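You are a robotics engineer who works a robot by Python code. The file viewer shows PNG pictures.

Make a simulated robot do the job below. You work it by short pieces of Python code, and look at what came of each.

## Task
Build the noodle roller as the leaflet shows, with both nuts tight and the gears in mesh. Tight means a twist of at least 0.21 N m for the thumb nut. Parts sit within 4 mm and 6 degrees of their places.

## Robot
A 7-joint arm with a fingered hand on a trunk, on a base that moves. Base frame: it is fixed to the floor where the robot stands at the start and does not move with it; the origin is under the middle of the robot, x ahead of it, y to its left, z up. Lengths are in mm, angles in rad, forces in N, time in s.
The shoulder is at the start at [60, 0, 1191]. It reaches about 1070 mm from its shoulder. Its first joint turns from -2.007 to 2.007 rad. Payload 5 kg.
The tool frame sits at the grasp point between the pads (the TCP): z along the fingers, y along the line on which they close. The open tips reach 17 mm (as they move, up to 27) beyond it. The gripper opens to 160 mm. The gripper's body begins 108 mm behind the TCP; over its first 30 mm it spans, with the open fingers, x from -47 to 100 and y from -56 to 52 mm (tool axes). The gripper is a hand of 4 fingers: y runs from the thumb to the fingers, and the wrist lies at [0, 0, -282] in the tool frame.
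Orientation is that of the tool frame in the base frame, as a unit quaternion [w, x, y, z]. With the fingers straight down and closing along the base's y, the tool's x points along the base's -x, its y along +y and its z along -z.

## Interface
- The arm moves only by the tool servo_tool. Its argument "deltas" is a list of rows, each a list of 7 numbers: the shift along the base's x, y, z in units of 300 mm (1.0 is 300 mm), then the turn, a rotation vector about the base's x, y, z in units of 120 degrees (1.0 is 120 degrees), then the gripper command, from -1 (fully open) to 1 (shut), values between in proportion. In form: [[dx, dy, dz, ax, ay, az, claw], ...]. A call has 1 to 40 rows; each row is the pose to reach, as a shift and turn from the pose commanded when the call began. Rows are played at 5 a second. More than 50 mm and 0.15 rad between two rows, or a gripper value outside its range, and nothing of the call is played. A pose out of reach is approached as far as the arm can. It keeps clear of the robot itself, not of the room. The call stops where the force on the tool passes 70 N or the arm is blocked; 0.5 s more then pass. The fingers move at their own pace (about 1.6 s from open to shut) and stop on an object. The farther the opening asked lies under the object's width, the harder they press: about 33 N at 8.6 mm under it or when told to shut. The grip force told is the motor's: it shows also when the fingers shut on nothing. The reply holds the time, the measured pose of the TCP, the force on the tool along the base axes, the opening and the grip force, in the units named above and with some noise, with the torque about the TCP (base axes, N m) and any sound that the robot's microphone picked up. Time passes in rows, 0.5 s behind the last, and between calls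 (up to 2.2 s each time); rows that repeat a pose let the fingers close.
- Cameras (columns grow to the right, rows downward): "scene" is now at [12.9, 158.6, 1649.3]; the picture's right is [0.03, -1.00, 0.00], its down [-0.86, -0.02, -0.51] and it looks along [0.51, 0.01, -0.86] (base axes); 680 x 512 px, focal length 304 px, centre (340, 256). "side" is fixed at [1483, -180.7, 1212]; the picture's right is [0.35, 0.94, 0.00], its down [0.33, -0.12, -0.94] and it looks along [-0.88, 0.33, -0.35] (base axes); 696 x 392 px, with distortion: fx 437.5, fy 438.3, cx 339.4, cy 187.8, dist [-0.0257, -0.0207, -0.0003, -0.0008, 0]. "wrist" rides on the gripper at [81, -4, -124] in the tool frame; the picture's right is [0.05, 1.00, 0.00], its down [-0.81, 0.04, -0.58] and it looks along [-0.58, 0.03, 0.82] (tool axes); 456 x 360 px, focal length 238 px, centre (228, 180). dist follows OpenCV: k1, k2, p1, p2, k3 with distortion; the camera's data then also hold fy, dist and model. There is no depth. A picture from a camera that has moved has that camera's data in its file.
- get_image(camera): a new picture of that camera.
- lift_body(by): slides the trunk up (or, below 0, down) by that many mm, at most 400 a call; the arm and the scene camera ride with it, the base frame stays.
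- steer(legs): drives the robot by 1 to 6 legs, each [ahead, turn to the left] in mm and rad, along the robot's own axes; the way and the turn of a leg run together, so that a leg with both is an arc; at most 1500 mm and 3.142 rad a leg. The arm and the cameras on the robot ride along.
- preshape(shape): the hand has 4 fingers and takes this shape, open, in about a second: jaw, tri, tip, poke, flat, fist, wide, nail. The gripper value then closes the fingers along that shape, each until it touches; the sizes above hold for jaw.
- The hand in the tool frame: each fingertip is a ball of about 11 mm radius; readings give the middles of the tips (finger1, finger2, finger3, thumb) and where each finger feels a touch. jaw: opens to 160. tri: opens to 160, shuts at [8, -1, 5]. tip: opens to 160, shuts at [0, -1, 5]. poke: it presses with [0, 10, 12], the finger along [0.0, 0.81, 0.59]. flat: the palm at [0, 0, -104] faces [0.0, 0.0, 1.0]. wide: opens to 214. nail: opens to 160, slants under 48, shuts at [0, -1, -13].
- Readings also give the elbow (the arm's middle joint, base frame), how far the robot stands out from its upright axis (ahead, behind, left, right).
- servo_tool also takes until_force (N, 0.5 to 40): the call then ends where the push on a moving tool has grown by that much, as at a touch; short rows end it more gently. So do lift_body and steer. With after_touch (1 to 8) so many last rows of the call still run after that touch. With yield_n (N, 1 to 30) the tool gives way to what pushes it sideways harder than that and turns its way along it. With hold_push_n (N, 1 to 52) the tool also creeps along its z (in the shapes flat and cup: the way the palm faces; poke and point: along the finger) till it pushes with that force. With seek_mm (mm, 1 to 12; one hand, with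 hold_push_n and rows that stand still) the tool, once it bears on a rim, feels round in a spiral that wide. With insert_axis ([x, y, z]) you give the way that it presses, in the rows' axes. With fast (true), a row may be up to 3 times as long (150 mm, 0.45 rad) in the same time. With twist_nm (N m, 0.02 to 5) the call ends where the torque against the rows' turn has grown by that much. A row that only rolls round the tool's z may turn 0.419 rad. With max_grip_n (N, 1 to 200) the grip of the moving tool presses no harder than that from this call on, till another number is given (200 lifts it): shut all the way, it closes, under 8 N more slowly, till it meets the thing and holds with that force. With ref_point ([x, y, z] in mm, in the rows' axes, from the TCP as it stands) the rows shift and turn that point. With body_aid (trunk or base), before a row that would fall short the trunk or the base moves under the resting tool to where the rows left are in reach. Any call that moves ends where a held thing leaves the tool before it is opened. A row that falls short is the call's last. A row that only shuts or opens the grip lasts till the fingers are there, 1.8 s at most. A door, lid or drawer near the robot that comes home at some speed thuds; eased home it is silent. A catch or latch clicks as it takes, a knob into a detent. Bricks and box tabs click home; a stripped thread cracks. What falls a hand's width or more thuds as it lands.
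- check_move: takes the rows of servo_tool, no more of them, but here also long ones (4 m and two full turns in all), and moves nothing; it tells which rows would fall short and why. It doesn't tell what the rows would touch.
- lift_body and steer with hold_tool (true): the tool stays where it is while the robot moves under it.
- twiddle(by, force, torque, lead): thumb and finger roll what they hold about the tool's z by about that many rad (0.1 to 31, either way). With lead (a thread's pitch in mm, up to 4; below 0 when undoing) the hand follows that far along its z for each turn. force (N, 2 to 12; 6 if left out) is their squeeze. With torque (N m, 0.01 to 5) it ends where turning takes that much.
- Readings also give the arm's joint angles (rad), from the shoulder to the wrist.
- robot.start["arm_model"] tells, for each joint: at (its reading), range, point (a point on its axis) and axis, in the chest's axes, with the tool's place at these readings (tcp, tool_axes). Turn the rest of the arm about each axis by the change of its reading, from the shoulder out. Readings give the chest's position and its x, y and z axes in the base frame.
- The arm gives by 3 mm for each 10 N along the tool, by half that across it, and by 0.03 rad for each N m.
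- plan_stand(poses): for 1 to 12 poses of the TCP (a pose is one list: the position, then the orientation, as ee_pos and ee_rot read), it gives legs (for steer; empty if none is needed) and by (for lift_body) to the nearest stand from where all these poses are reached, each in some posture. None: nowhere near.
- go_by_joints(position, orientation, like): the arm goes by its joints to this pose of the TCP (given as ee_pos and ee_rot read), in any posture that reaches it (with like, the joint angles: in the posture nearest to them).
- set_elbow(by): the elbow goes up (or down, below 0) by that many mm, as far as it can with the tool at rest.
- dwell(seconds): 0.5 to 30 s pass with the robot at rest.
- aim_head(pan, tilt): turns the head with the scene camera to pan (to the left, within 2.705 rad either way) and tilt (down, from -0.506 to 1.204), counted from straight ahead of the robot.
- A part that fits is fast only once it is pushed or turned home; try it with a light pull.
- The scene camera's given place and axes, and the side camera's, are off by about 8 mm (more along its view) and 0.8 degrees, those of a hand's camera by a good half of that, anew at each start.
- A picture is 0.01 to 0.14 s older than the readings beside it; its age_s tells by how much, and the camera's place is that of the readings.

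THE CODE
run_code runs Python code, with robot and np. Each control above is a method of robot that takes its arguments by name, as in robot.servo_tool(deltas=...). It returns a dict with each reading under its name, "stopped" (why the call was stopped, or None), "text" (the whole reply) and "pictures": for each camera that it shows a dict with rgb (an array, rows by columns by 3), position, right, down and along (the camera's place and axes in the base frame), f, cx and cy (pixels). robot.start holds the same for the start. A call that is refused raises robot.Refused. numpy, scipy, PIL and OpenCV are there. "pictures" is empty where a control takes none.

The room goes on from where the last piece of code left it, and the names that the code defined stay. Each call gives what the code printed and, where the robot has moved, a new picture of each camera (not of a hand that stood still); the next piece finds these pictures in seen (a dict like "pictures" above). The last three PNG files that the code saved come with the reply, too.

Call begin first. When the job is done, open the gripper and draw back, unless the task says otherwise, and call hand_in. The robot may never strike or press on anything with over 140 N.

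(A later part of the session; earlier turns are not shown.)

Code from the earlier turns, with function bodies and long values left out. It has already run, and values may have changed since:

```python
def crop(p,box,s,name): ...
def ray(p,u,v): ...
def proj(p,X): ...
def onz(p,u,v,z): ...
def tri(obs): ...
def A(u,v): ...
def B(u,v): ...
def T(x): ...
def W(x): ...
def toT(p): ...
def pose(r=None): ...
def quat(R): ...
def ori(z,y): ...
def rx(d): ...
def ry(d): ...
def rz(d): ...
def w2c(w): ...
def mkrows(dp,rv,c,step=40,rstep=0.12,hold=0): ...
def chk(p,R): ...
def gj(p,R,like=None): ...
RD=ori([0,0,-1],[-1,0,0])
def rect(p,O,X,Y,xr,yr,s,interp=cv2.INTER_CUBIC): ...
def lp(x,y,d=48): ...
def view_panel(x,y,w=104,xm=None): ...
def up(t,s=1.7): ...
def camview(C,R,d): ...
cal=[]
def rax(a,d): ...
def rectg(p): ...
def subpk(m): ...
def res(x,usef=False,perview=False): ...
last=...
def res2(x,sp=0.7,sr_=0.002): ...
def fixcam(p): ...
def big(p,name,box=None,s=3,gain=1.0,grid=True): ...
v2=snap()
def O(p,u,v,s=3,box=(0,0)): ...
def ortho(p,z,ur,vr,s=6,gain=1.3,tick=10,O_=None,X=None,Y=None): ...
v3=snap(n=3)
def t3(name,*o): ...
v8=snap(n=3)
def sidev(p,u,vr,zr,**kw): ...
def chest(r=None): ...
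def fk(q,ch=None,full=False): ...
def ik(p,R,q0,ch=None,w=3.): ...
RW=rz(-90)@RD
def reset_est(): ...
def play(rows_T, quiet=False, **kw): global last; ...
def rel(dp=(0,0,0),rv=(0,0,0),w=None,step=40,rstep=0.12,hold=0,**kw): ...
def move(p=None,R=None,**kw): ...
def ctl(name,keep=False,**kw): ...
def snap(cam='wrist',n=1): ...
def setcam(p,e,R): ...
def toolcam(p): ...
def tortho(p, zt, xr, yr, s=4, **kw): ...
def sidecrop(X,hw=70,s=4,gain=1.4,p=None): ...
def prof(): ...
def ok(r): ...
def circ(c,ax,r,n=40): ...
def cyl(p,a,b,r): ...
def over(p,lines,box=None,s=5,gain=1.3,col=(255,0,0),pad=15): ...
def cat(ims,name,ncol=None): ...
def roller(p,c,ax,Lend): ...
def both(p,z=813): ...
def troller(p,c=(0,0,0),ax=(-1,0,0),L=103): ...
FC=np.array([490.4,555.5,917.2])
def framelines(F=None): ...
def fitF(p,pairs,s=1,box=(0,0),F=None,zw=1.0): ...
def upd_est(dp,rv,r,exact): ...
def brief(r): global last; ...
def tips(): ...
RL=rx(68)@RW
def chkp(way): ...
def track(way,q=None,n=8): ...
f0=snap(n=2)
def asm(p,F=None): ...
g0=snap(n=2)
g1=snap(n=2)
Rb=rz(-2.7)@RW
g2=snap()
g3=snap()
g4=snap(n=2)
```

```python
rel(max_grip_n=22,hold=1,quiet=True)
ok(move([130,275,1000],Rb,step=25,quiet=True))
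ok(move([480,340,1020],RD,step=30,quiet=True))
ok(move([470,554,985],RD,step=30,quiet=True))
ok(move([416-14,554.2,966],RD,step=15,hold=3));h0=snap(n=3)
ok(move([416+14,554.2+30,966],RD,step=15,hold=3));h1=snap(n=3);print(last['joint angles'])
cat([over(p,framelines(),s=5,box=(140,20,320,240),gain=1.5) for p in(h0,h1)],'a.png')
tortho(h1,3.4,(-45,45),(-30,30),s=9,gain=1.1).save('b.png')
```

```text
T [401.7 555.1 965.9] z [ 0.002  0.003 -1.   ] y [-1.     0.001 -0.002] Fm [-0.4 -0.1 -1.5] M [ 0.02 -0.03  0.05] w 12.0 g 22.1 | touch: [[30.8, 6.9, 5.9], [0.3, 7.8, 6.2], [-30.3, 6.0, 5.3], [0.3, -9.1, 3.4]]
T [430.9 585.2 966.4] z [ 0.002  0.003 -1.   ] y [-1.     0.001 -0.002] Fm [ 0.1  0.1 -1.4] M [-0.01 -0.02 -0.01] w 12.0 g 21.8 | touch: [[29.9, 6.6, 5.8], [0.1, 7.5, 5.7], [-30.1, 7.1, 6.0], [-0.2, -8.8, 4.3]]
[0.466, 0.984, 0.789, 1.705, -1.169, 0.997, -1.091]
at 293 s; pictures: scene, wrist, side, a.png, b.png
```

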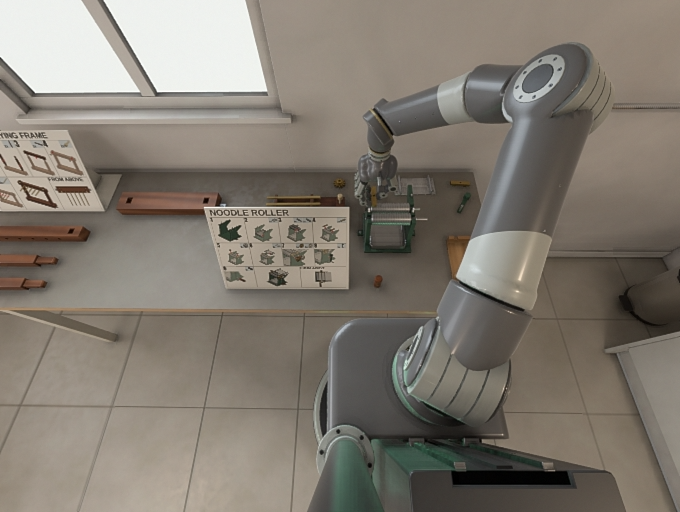

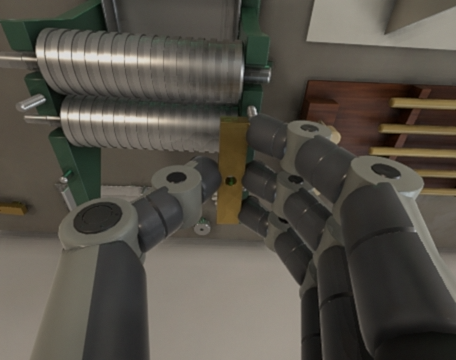

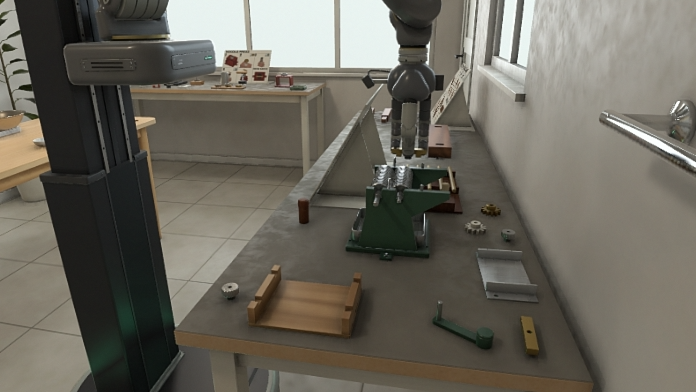

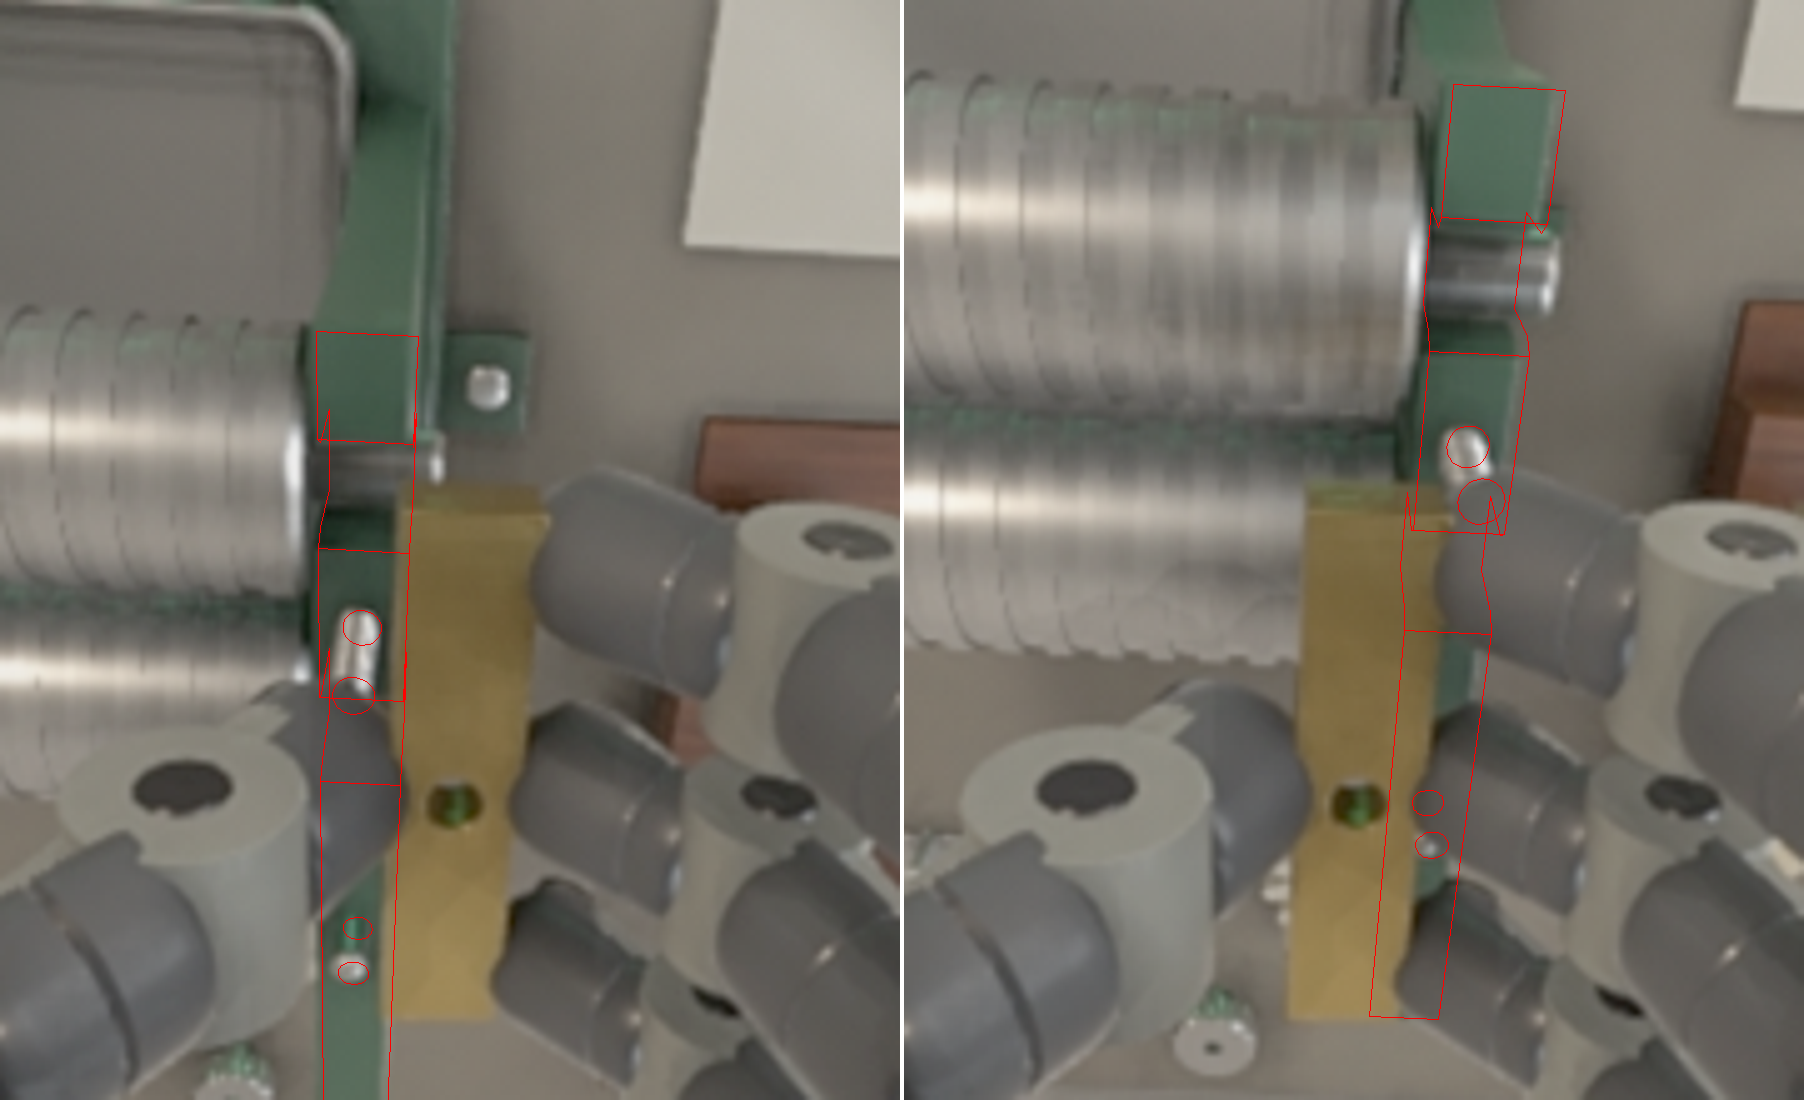

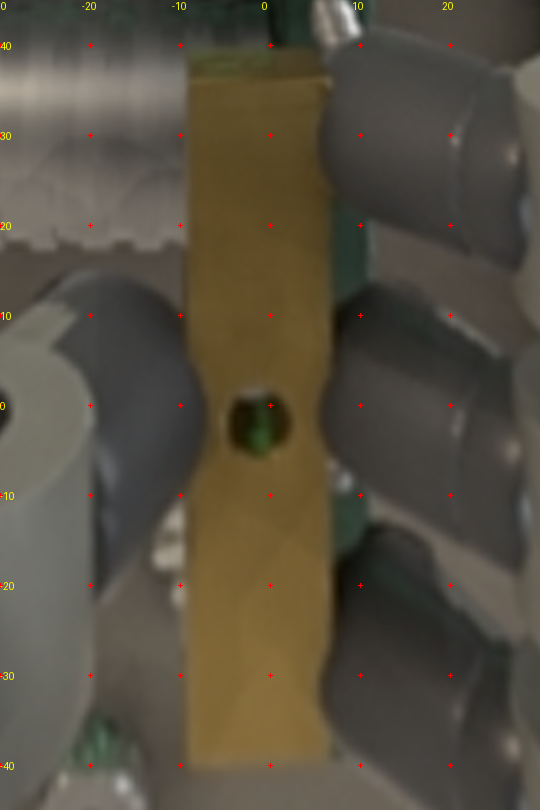

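```python
ok(move([416.8,553.8,960],RD,step=10,hold=2))
r=rel([0,0,-28],step=1,until_force=3);tips();h2=snap(n=2)
cat([over(h2,framelines(),s=5,box=(140,60,320,240),gain=1.5),big(h2,None,(140,60,320,240),5,1.5)],'a.png')
```

```text
T [417.  553.4 960.9] z [ 0.002  0.003 -1.   ] y [-1.     0.001 -0.002] Fm [ 0.1 -0.1 -0.9] M [ 0.02 -0.03 -0.01] w 12.0 g 22.0 | touch: [[30.7, 6.7, 6.0], [0.0, 6.2, 5.9], [-29.7, 7.8, 6.2], [-0.7, -8.8, 4.1]]
T [416.1 555.6 938.5] z [ 0.004  0.002 -1.   ] y [-1.     0.001 -0.004] F [0.3 0.7 1.5] M [ 0.01 -0.05  0.04] w 12.3 g 22.0 | touch: [[30.4, 7.4, 6.1], [-0.5, 6.9, 5.6], [-29.6, 6.8, 5.9], [0.0, -9.8, 5.0]] / stopped in row 24: force
tips [[30.2, 14.8, 6.0], [0.4, 15.0, 6.3], [-30.1, 14.8, 5.6], [-0.5, -17.9, 3.6]]
at 300 s; pictures: scene, wrist, side, a.png
```

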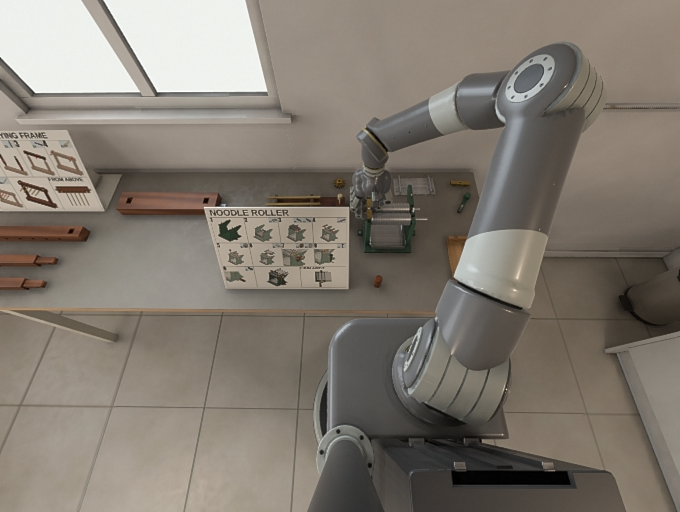

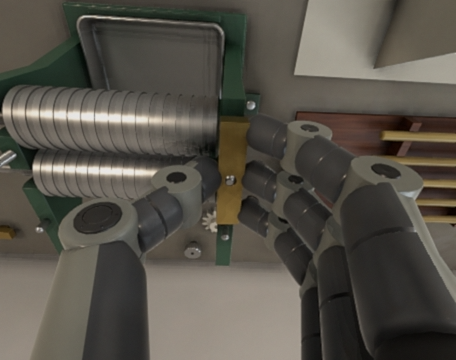

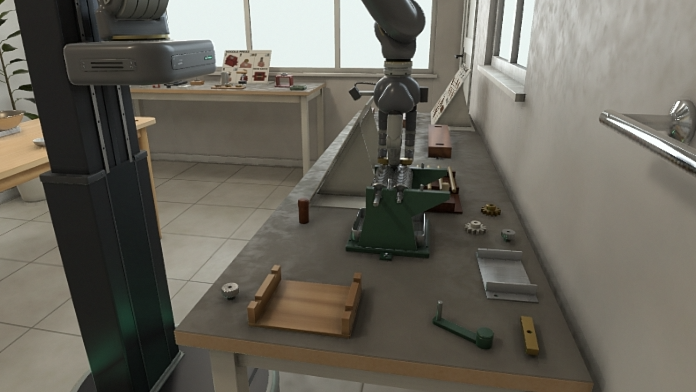

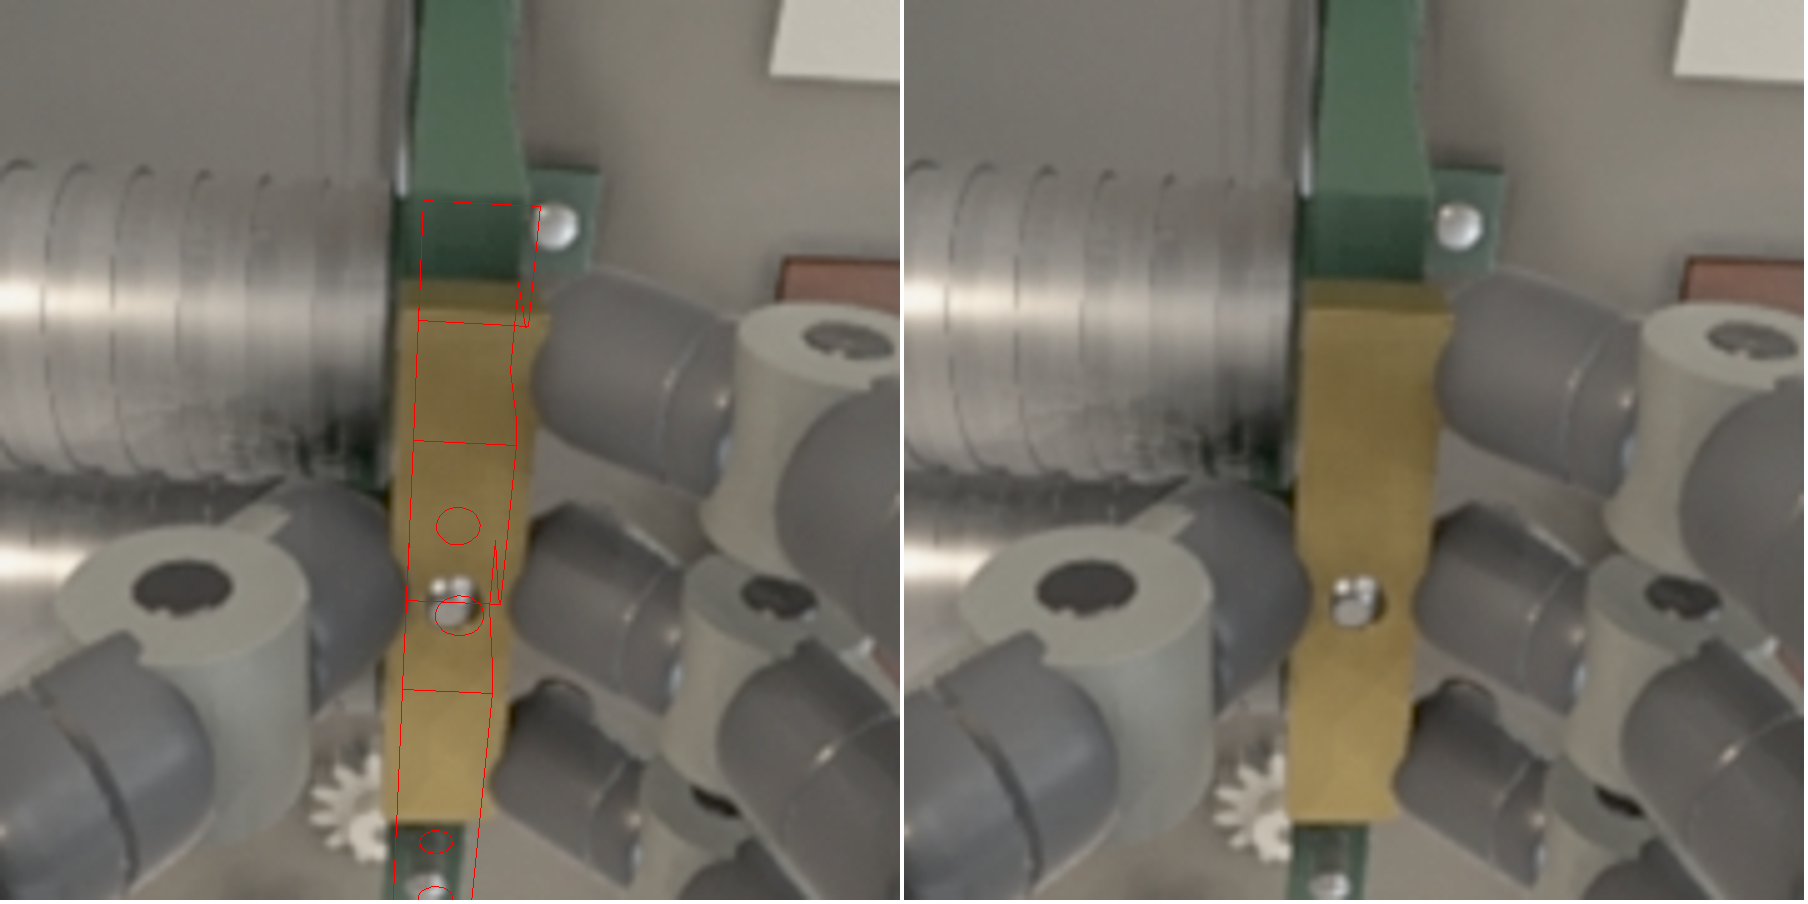

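```python
r=rel([0,0,-10],step=0.7,until_force=3);tips()
r=ctl('dwell',keep=True,seconds=0.6)
h2=snap(n=2)
big(h2,'a.png',(140,60,320,240),5,1.5)
```

```text
T [416.1 555.1 938.8] z [ 0.004  0.002 -1.   ] y [-1.     0.001 -0.004] F [ 0.1  0.6 -0.3] M [-0.03 -0.02  0.02] w 12.3 g 21.3 | touch: [[30.2, 7.0, 5.5], [-0.2, 6.8, 6.2], [-29.8, 6.6, 6.0], [1.3, -9.3, 5.0]] / stopped in row 3: force
tips [[30.2, 14.8, 6.0], [0.4, 15.0, 6.3], [-30.1, 14.8, 5.6], [-0.5, -17.9, 3.6]]
T [416.1 555.1 938.8] z [ 0.004  0.002 -1.   ] y [-1.     0.001 -0.004] Fm [0.3 0.4 0.4] M [ 0.02 -0.03  0.04] w 12.3 g 21.7 | touch: [[29.8, 7.6, 6.3], [0.4, 6.3, 6.1], [-30.4, 7.6, 5.6], [0.9, -10.0, 5.3]]
at 302 s; pictures: scene, wrist, side, a.png
```

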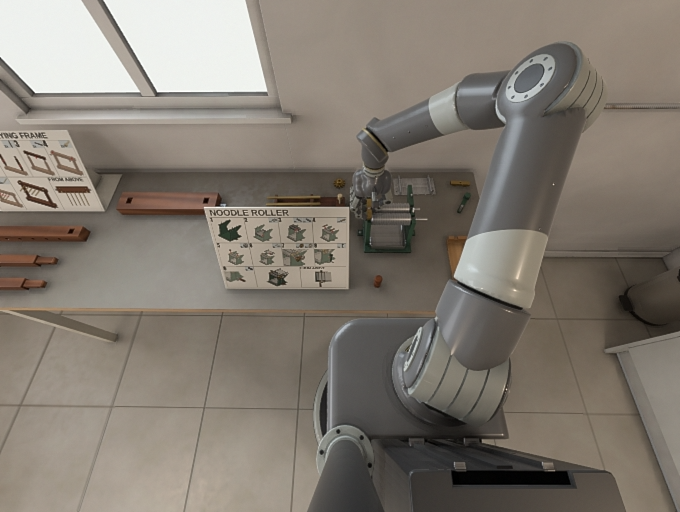

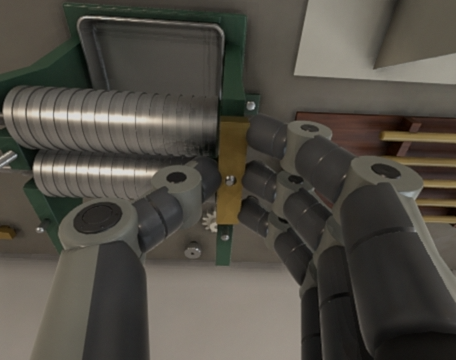

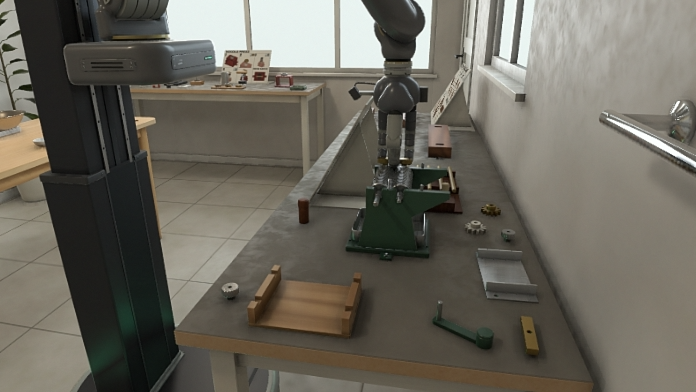

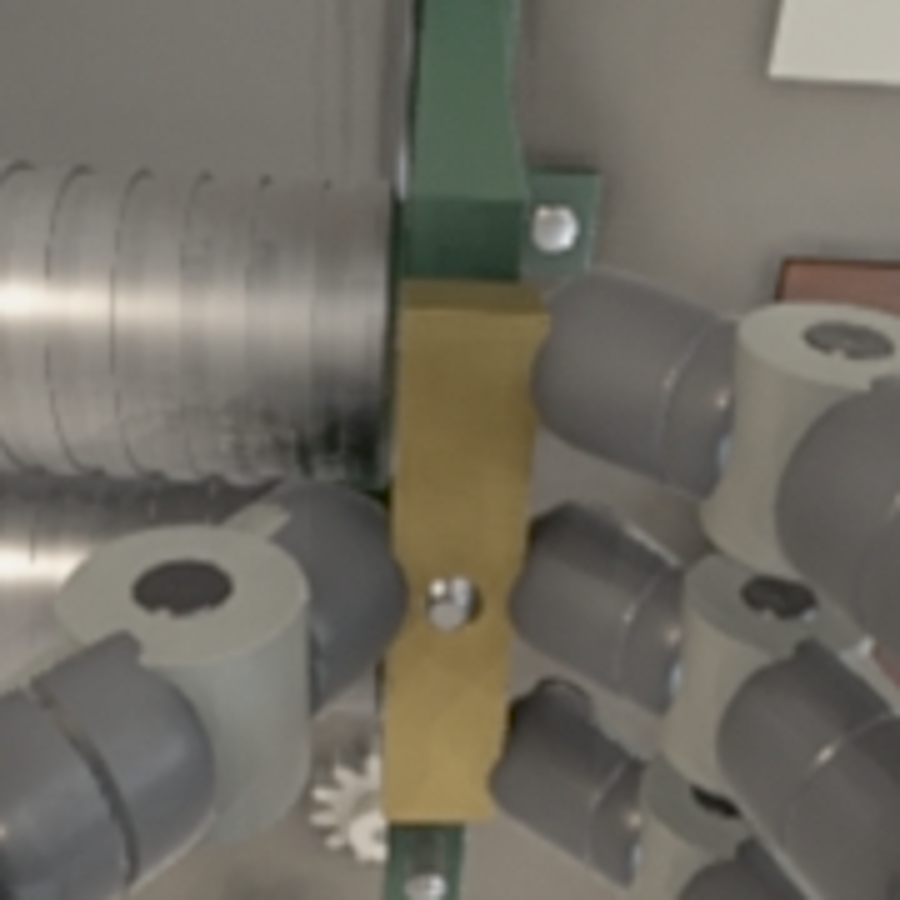

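```python
rel([0,0,0.6],quiet=True)
r=rel(w=28,hold=4);h3=snap(n=2)
ok(rel([0,0,30],step=5,hold=2));h4=snap(n=2)
def box(c,hx,hy,hz,R=np.eye(3)):
    c=np.array(c,float);P=lambda a,b,d:c+R@np.array([a*hx,b*hy,d*hz])
    L=[np.array([P(1,1,d),P(1,-1,d),P(-1,-1,d),P(-1,1,d),P(1,1,d)]) for d in(1,-1)]
    return L+[np.array([P(a,b,1),P(a,b,-1)]) for a in(1,-1) for b in(1,-1)]
capL=box(FC+[-72.4,0,4],8,38,4)
cat([over(p,capL,s=5,box=(160,40,310,240),gain=1.5) for p in (h3,h4)],'a.png')
sidecrop(np.array([430,555,925]),hw=35,s=12).save('c.png')
```

```text
T [416.9 554.2 940.5] z [ 0.002  0.003 -1.   ] y [-1.     0.001 -0.002] Fm [-0.2  0.2 -0.1] M [-0.03 -0.01 -0.03] w 29.0 g 0.0 | 
T [416.6 553.4 971. ] z [ 0.002  0.003 -1.   ] y [-1.     0.001 -0.002] Fm [ 0.5 -0.1  0.2] M [0.02 0.   0.  ] w 28.3 g 0.0 |
at 306 s; pictures: scene, wrist, side, a.png, c.png
```

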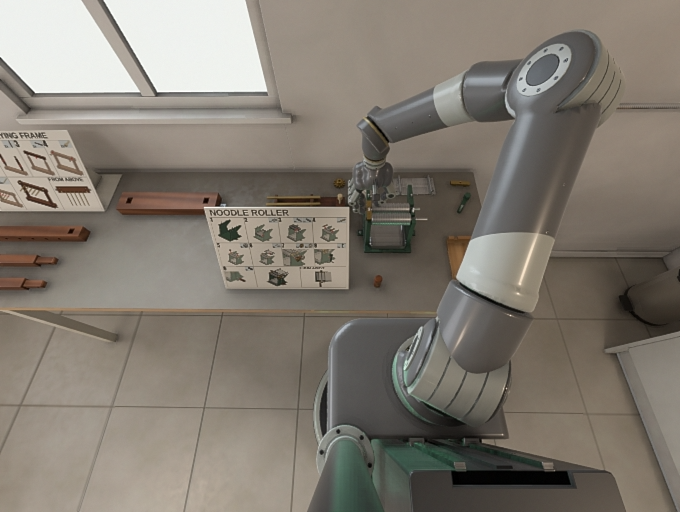

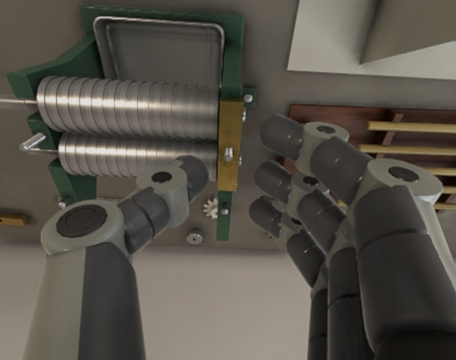

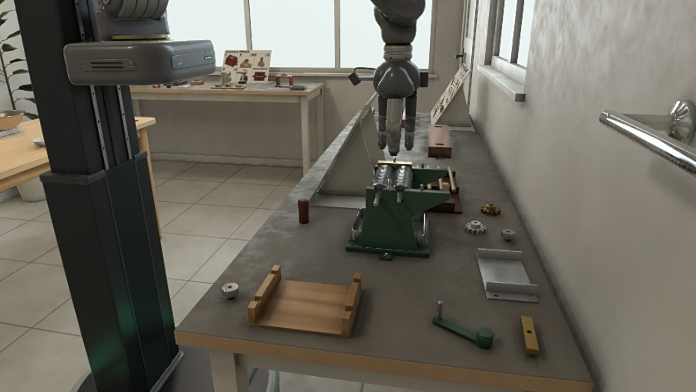

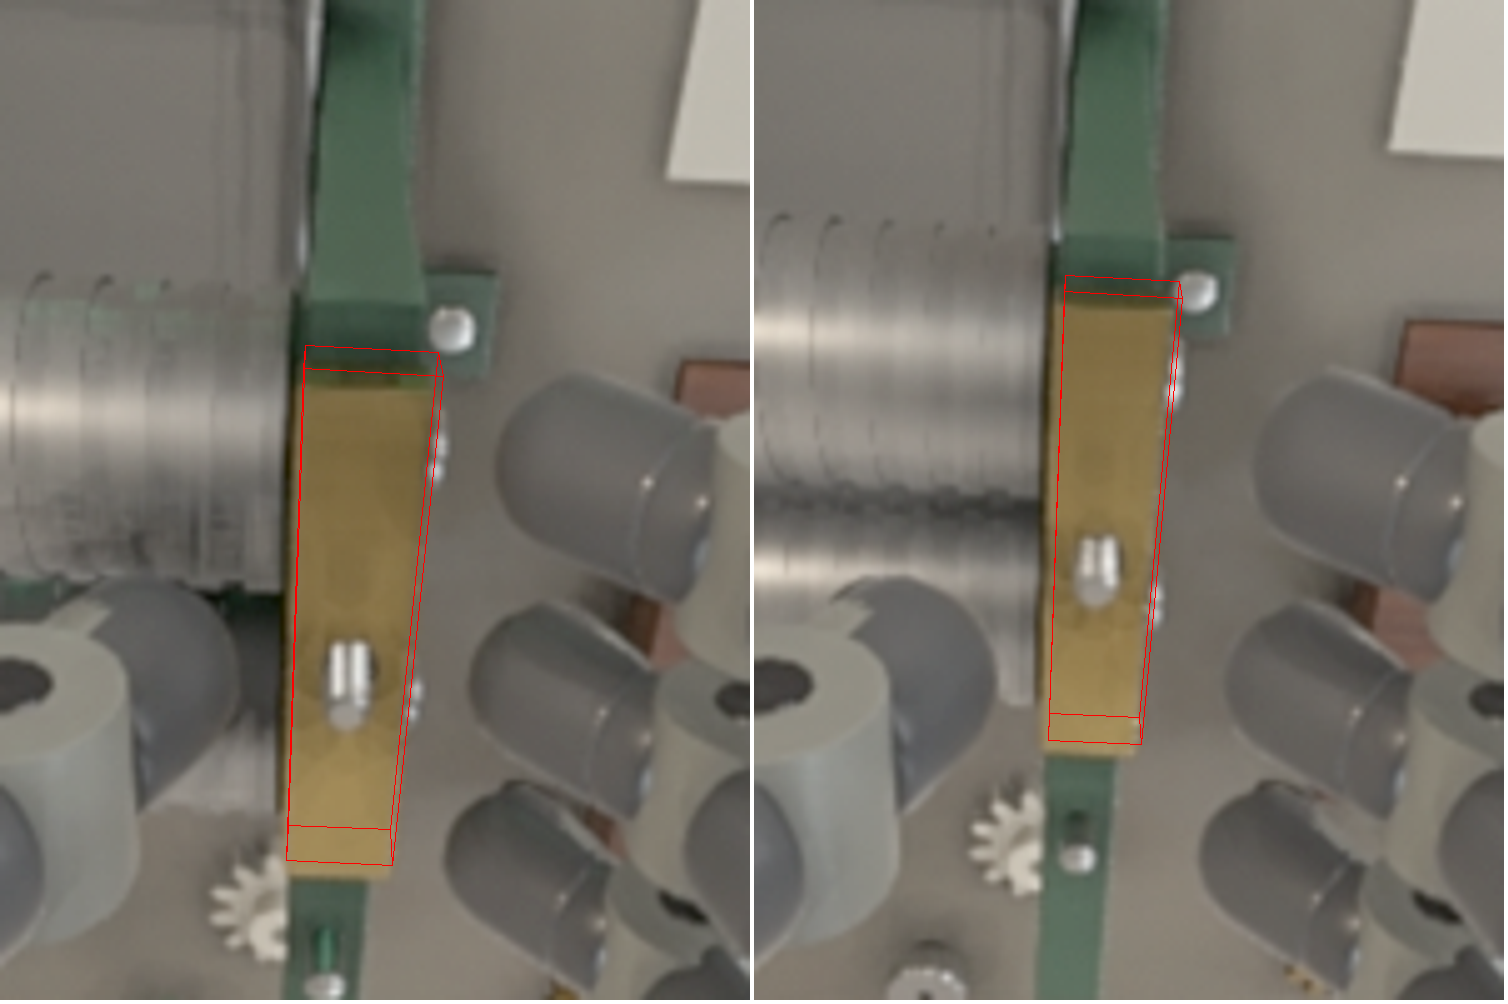

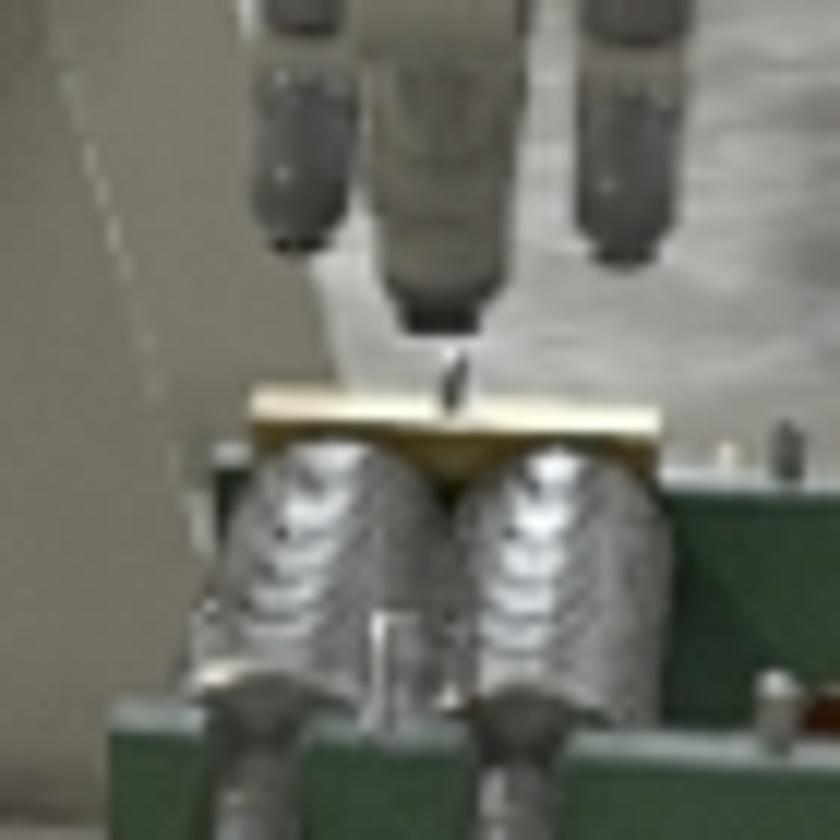

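```python
ok(move([440,620,985],RD,w=100,hold=3,quiet=True));i0=snap(n=2)
ok(move([480,500,1000],RD,w=100,quiet=True))
Rf=rx(50)@RD
print(chkp([([470,510,975],Rf)]))
ok(move([470,510,975],Rf,w=100,hold=3));i1=snap(n=3)
cat([over(i0,capL+framelines(),s=6,box=(200,0,320,160),gain=1.5),over(i1,capL+framelines(),s=6,box=(230,20,380,180),gain=1.5)],'a.png')
big(i1,'b.png',(230,20,380,180),7,1.5)
```

```text
every row is in reach
T [469.4 510.6 973.8] z [-0.001  0.764 -0.645] y [-1.    -0.002 -0.001] Fm [-0.2  0.4  0.6] M [ 0.03 -0.01  0.01] w 98.3 g 0.1 |
at 312 s; pictures: scene, wrist, side, a.png, b.png
```

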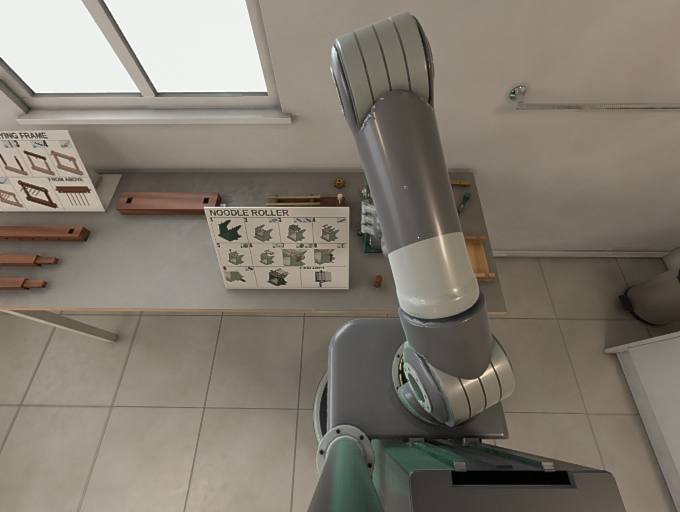

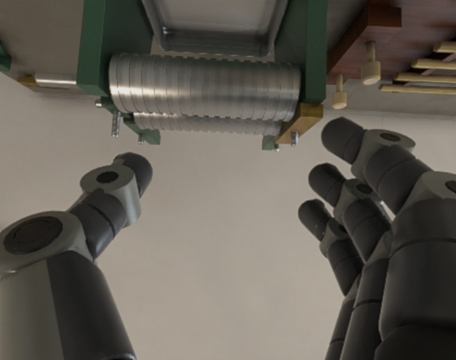

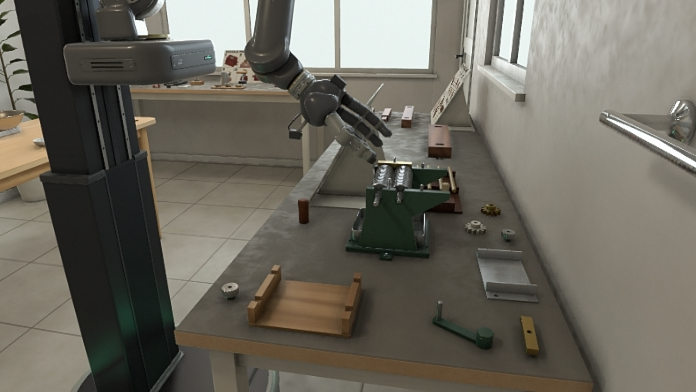

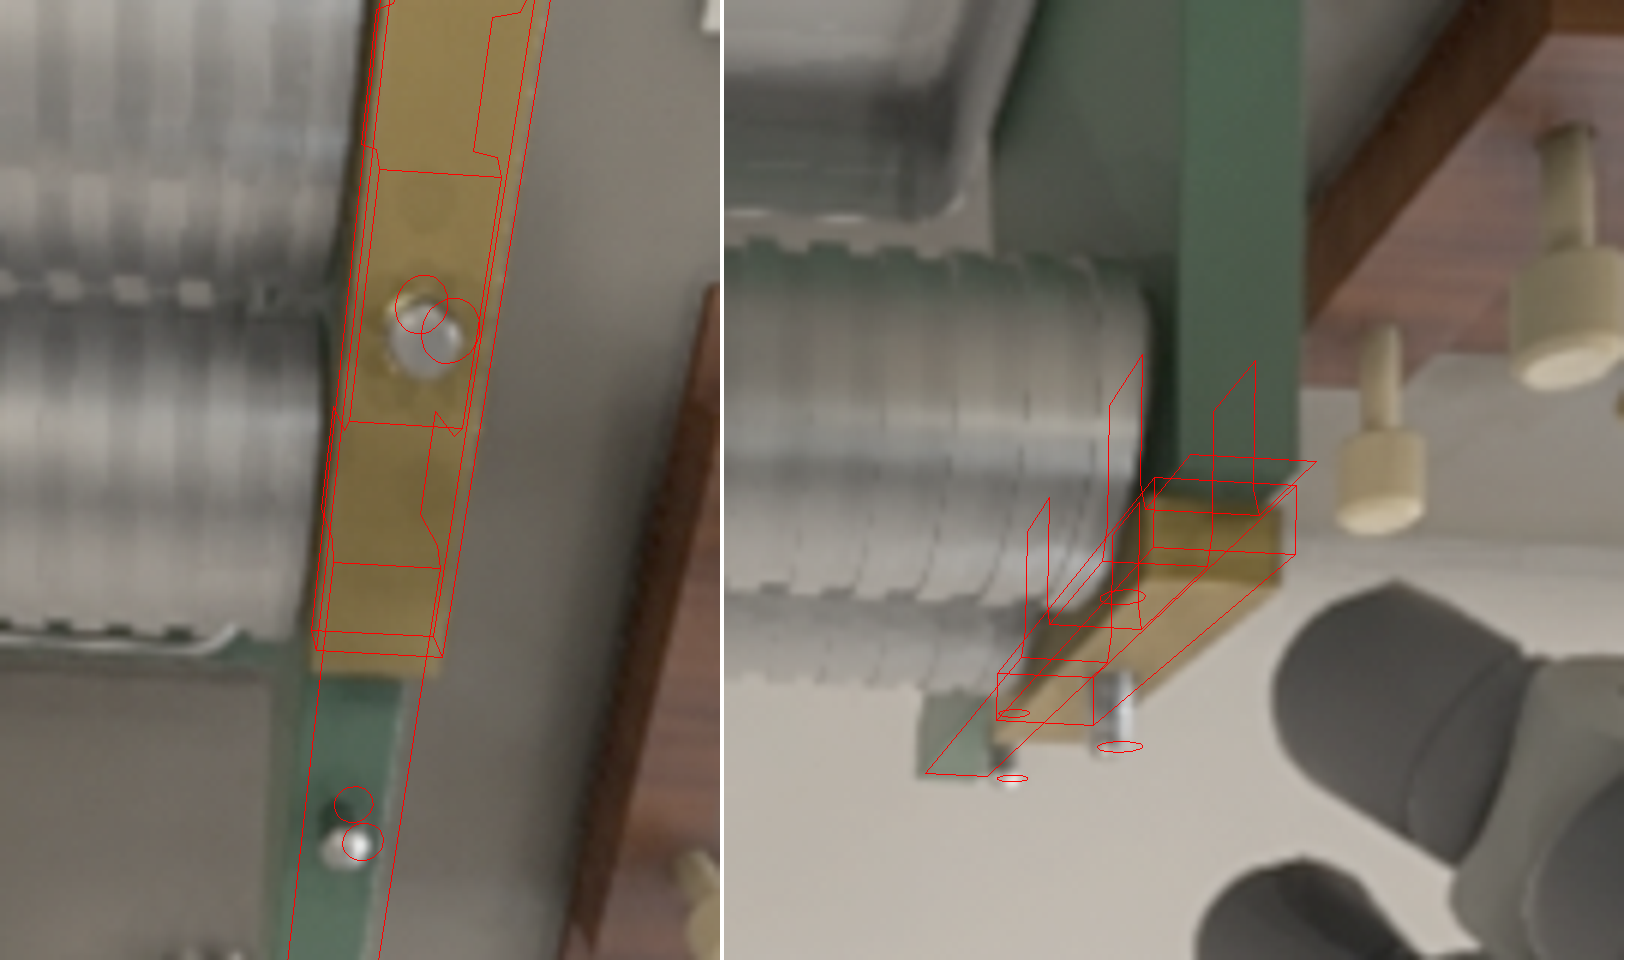

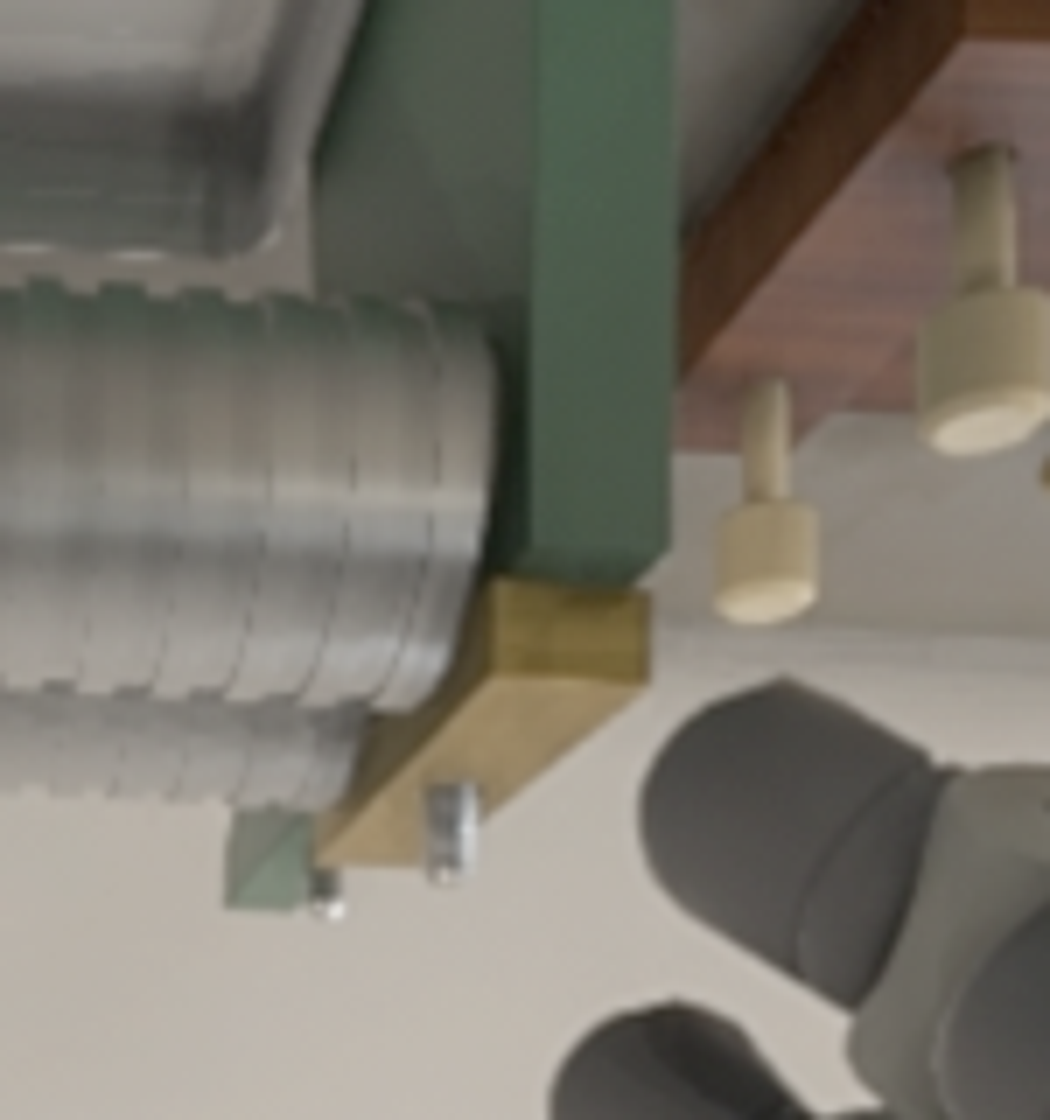

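```python
print('wall',onz(v3,230,236,779),onz(v2,230,211,779),onz(v8,200,289,779),onz(v8,158,286,779))
ok(move([560,500,1040],RD,w=160,quiet=True))
r=ctl('steer',legs=[[130,0]]);print(T(r['chest position']),r['robot x, y, heading'],r['joint angles'])
ok(move([490,580,990],RD,hold=3));j0=snap(n=2)
over(j0,framelines(),s=3.5,box=(0,0,456,260)).save('a.png')
ok(move([700,740,960],RD,hold=3));j1=snap(n=2);print(last['joint angles'])
big(j1,'b.png',s=3,gain=1.2)
```

```text
wall [470.644 859.638 779.   ] [477.614 857.508 779.   ] [783.745 856.133 779.   ] [869.18  849.001 779.   ]
T [ 558.7  629.4 1040.5] z [-0.004  0.    -1.   ] y [-1.    -0.003  0.004] F [ 0.5  0.8 -0.7] M [0.02 0.01 0.05] w 159.4 g 0.1 | 
[ 494.345   86.942 1297.4  ] [467.6, -180.6, 1.037] [0.632, 0.586, 0.581, 1.998, -0.695, 0.812, -1.522]
T [490.8 579.5 988.7] z [-0.003 -0.001 -1.   ] y [-1.    -0.003  0.003] Fm [-0.1 -0.3 -0.1] M [-0.03  0.02 -0.01] w 159.5 g 0.0 | 
T [699.4 739.7 959.7] z [-0.004  0.    -1.   ] y [-1.    -0.003  0.004] Fm [0.6 0.3 0.3] M [-0.01  0.05 -0.04] w 159.5 g 0.0 | 
[0.658, 0.974, 0.464, 1.477, -0.78, 0.956, -1.819]
at 319 s; pictures: scene, wrist, side, a.png, b.png
```

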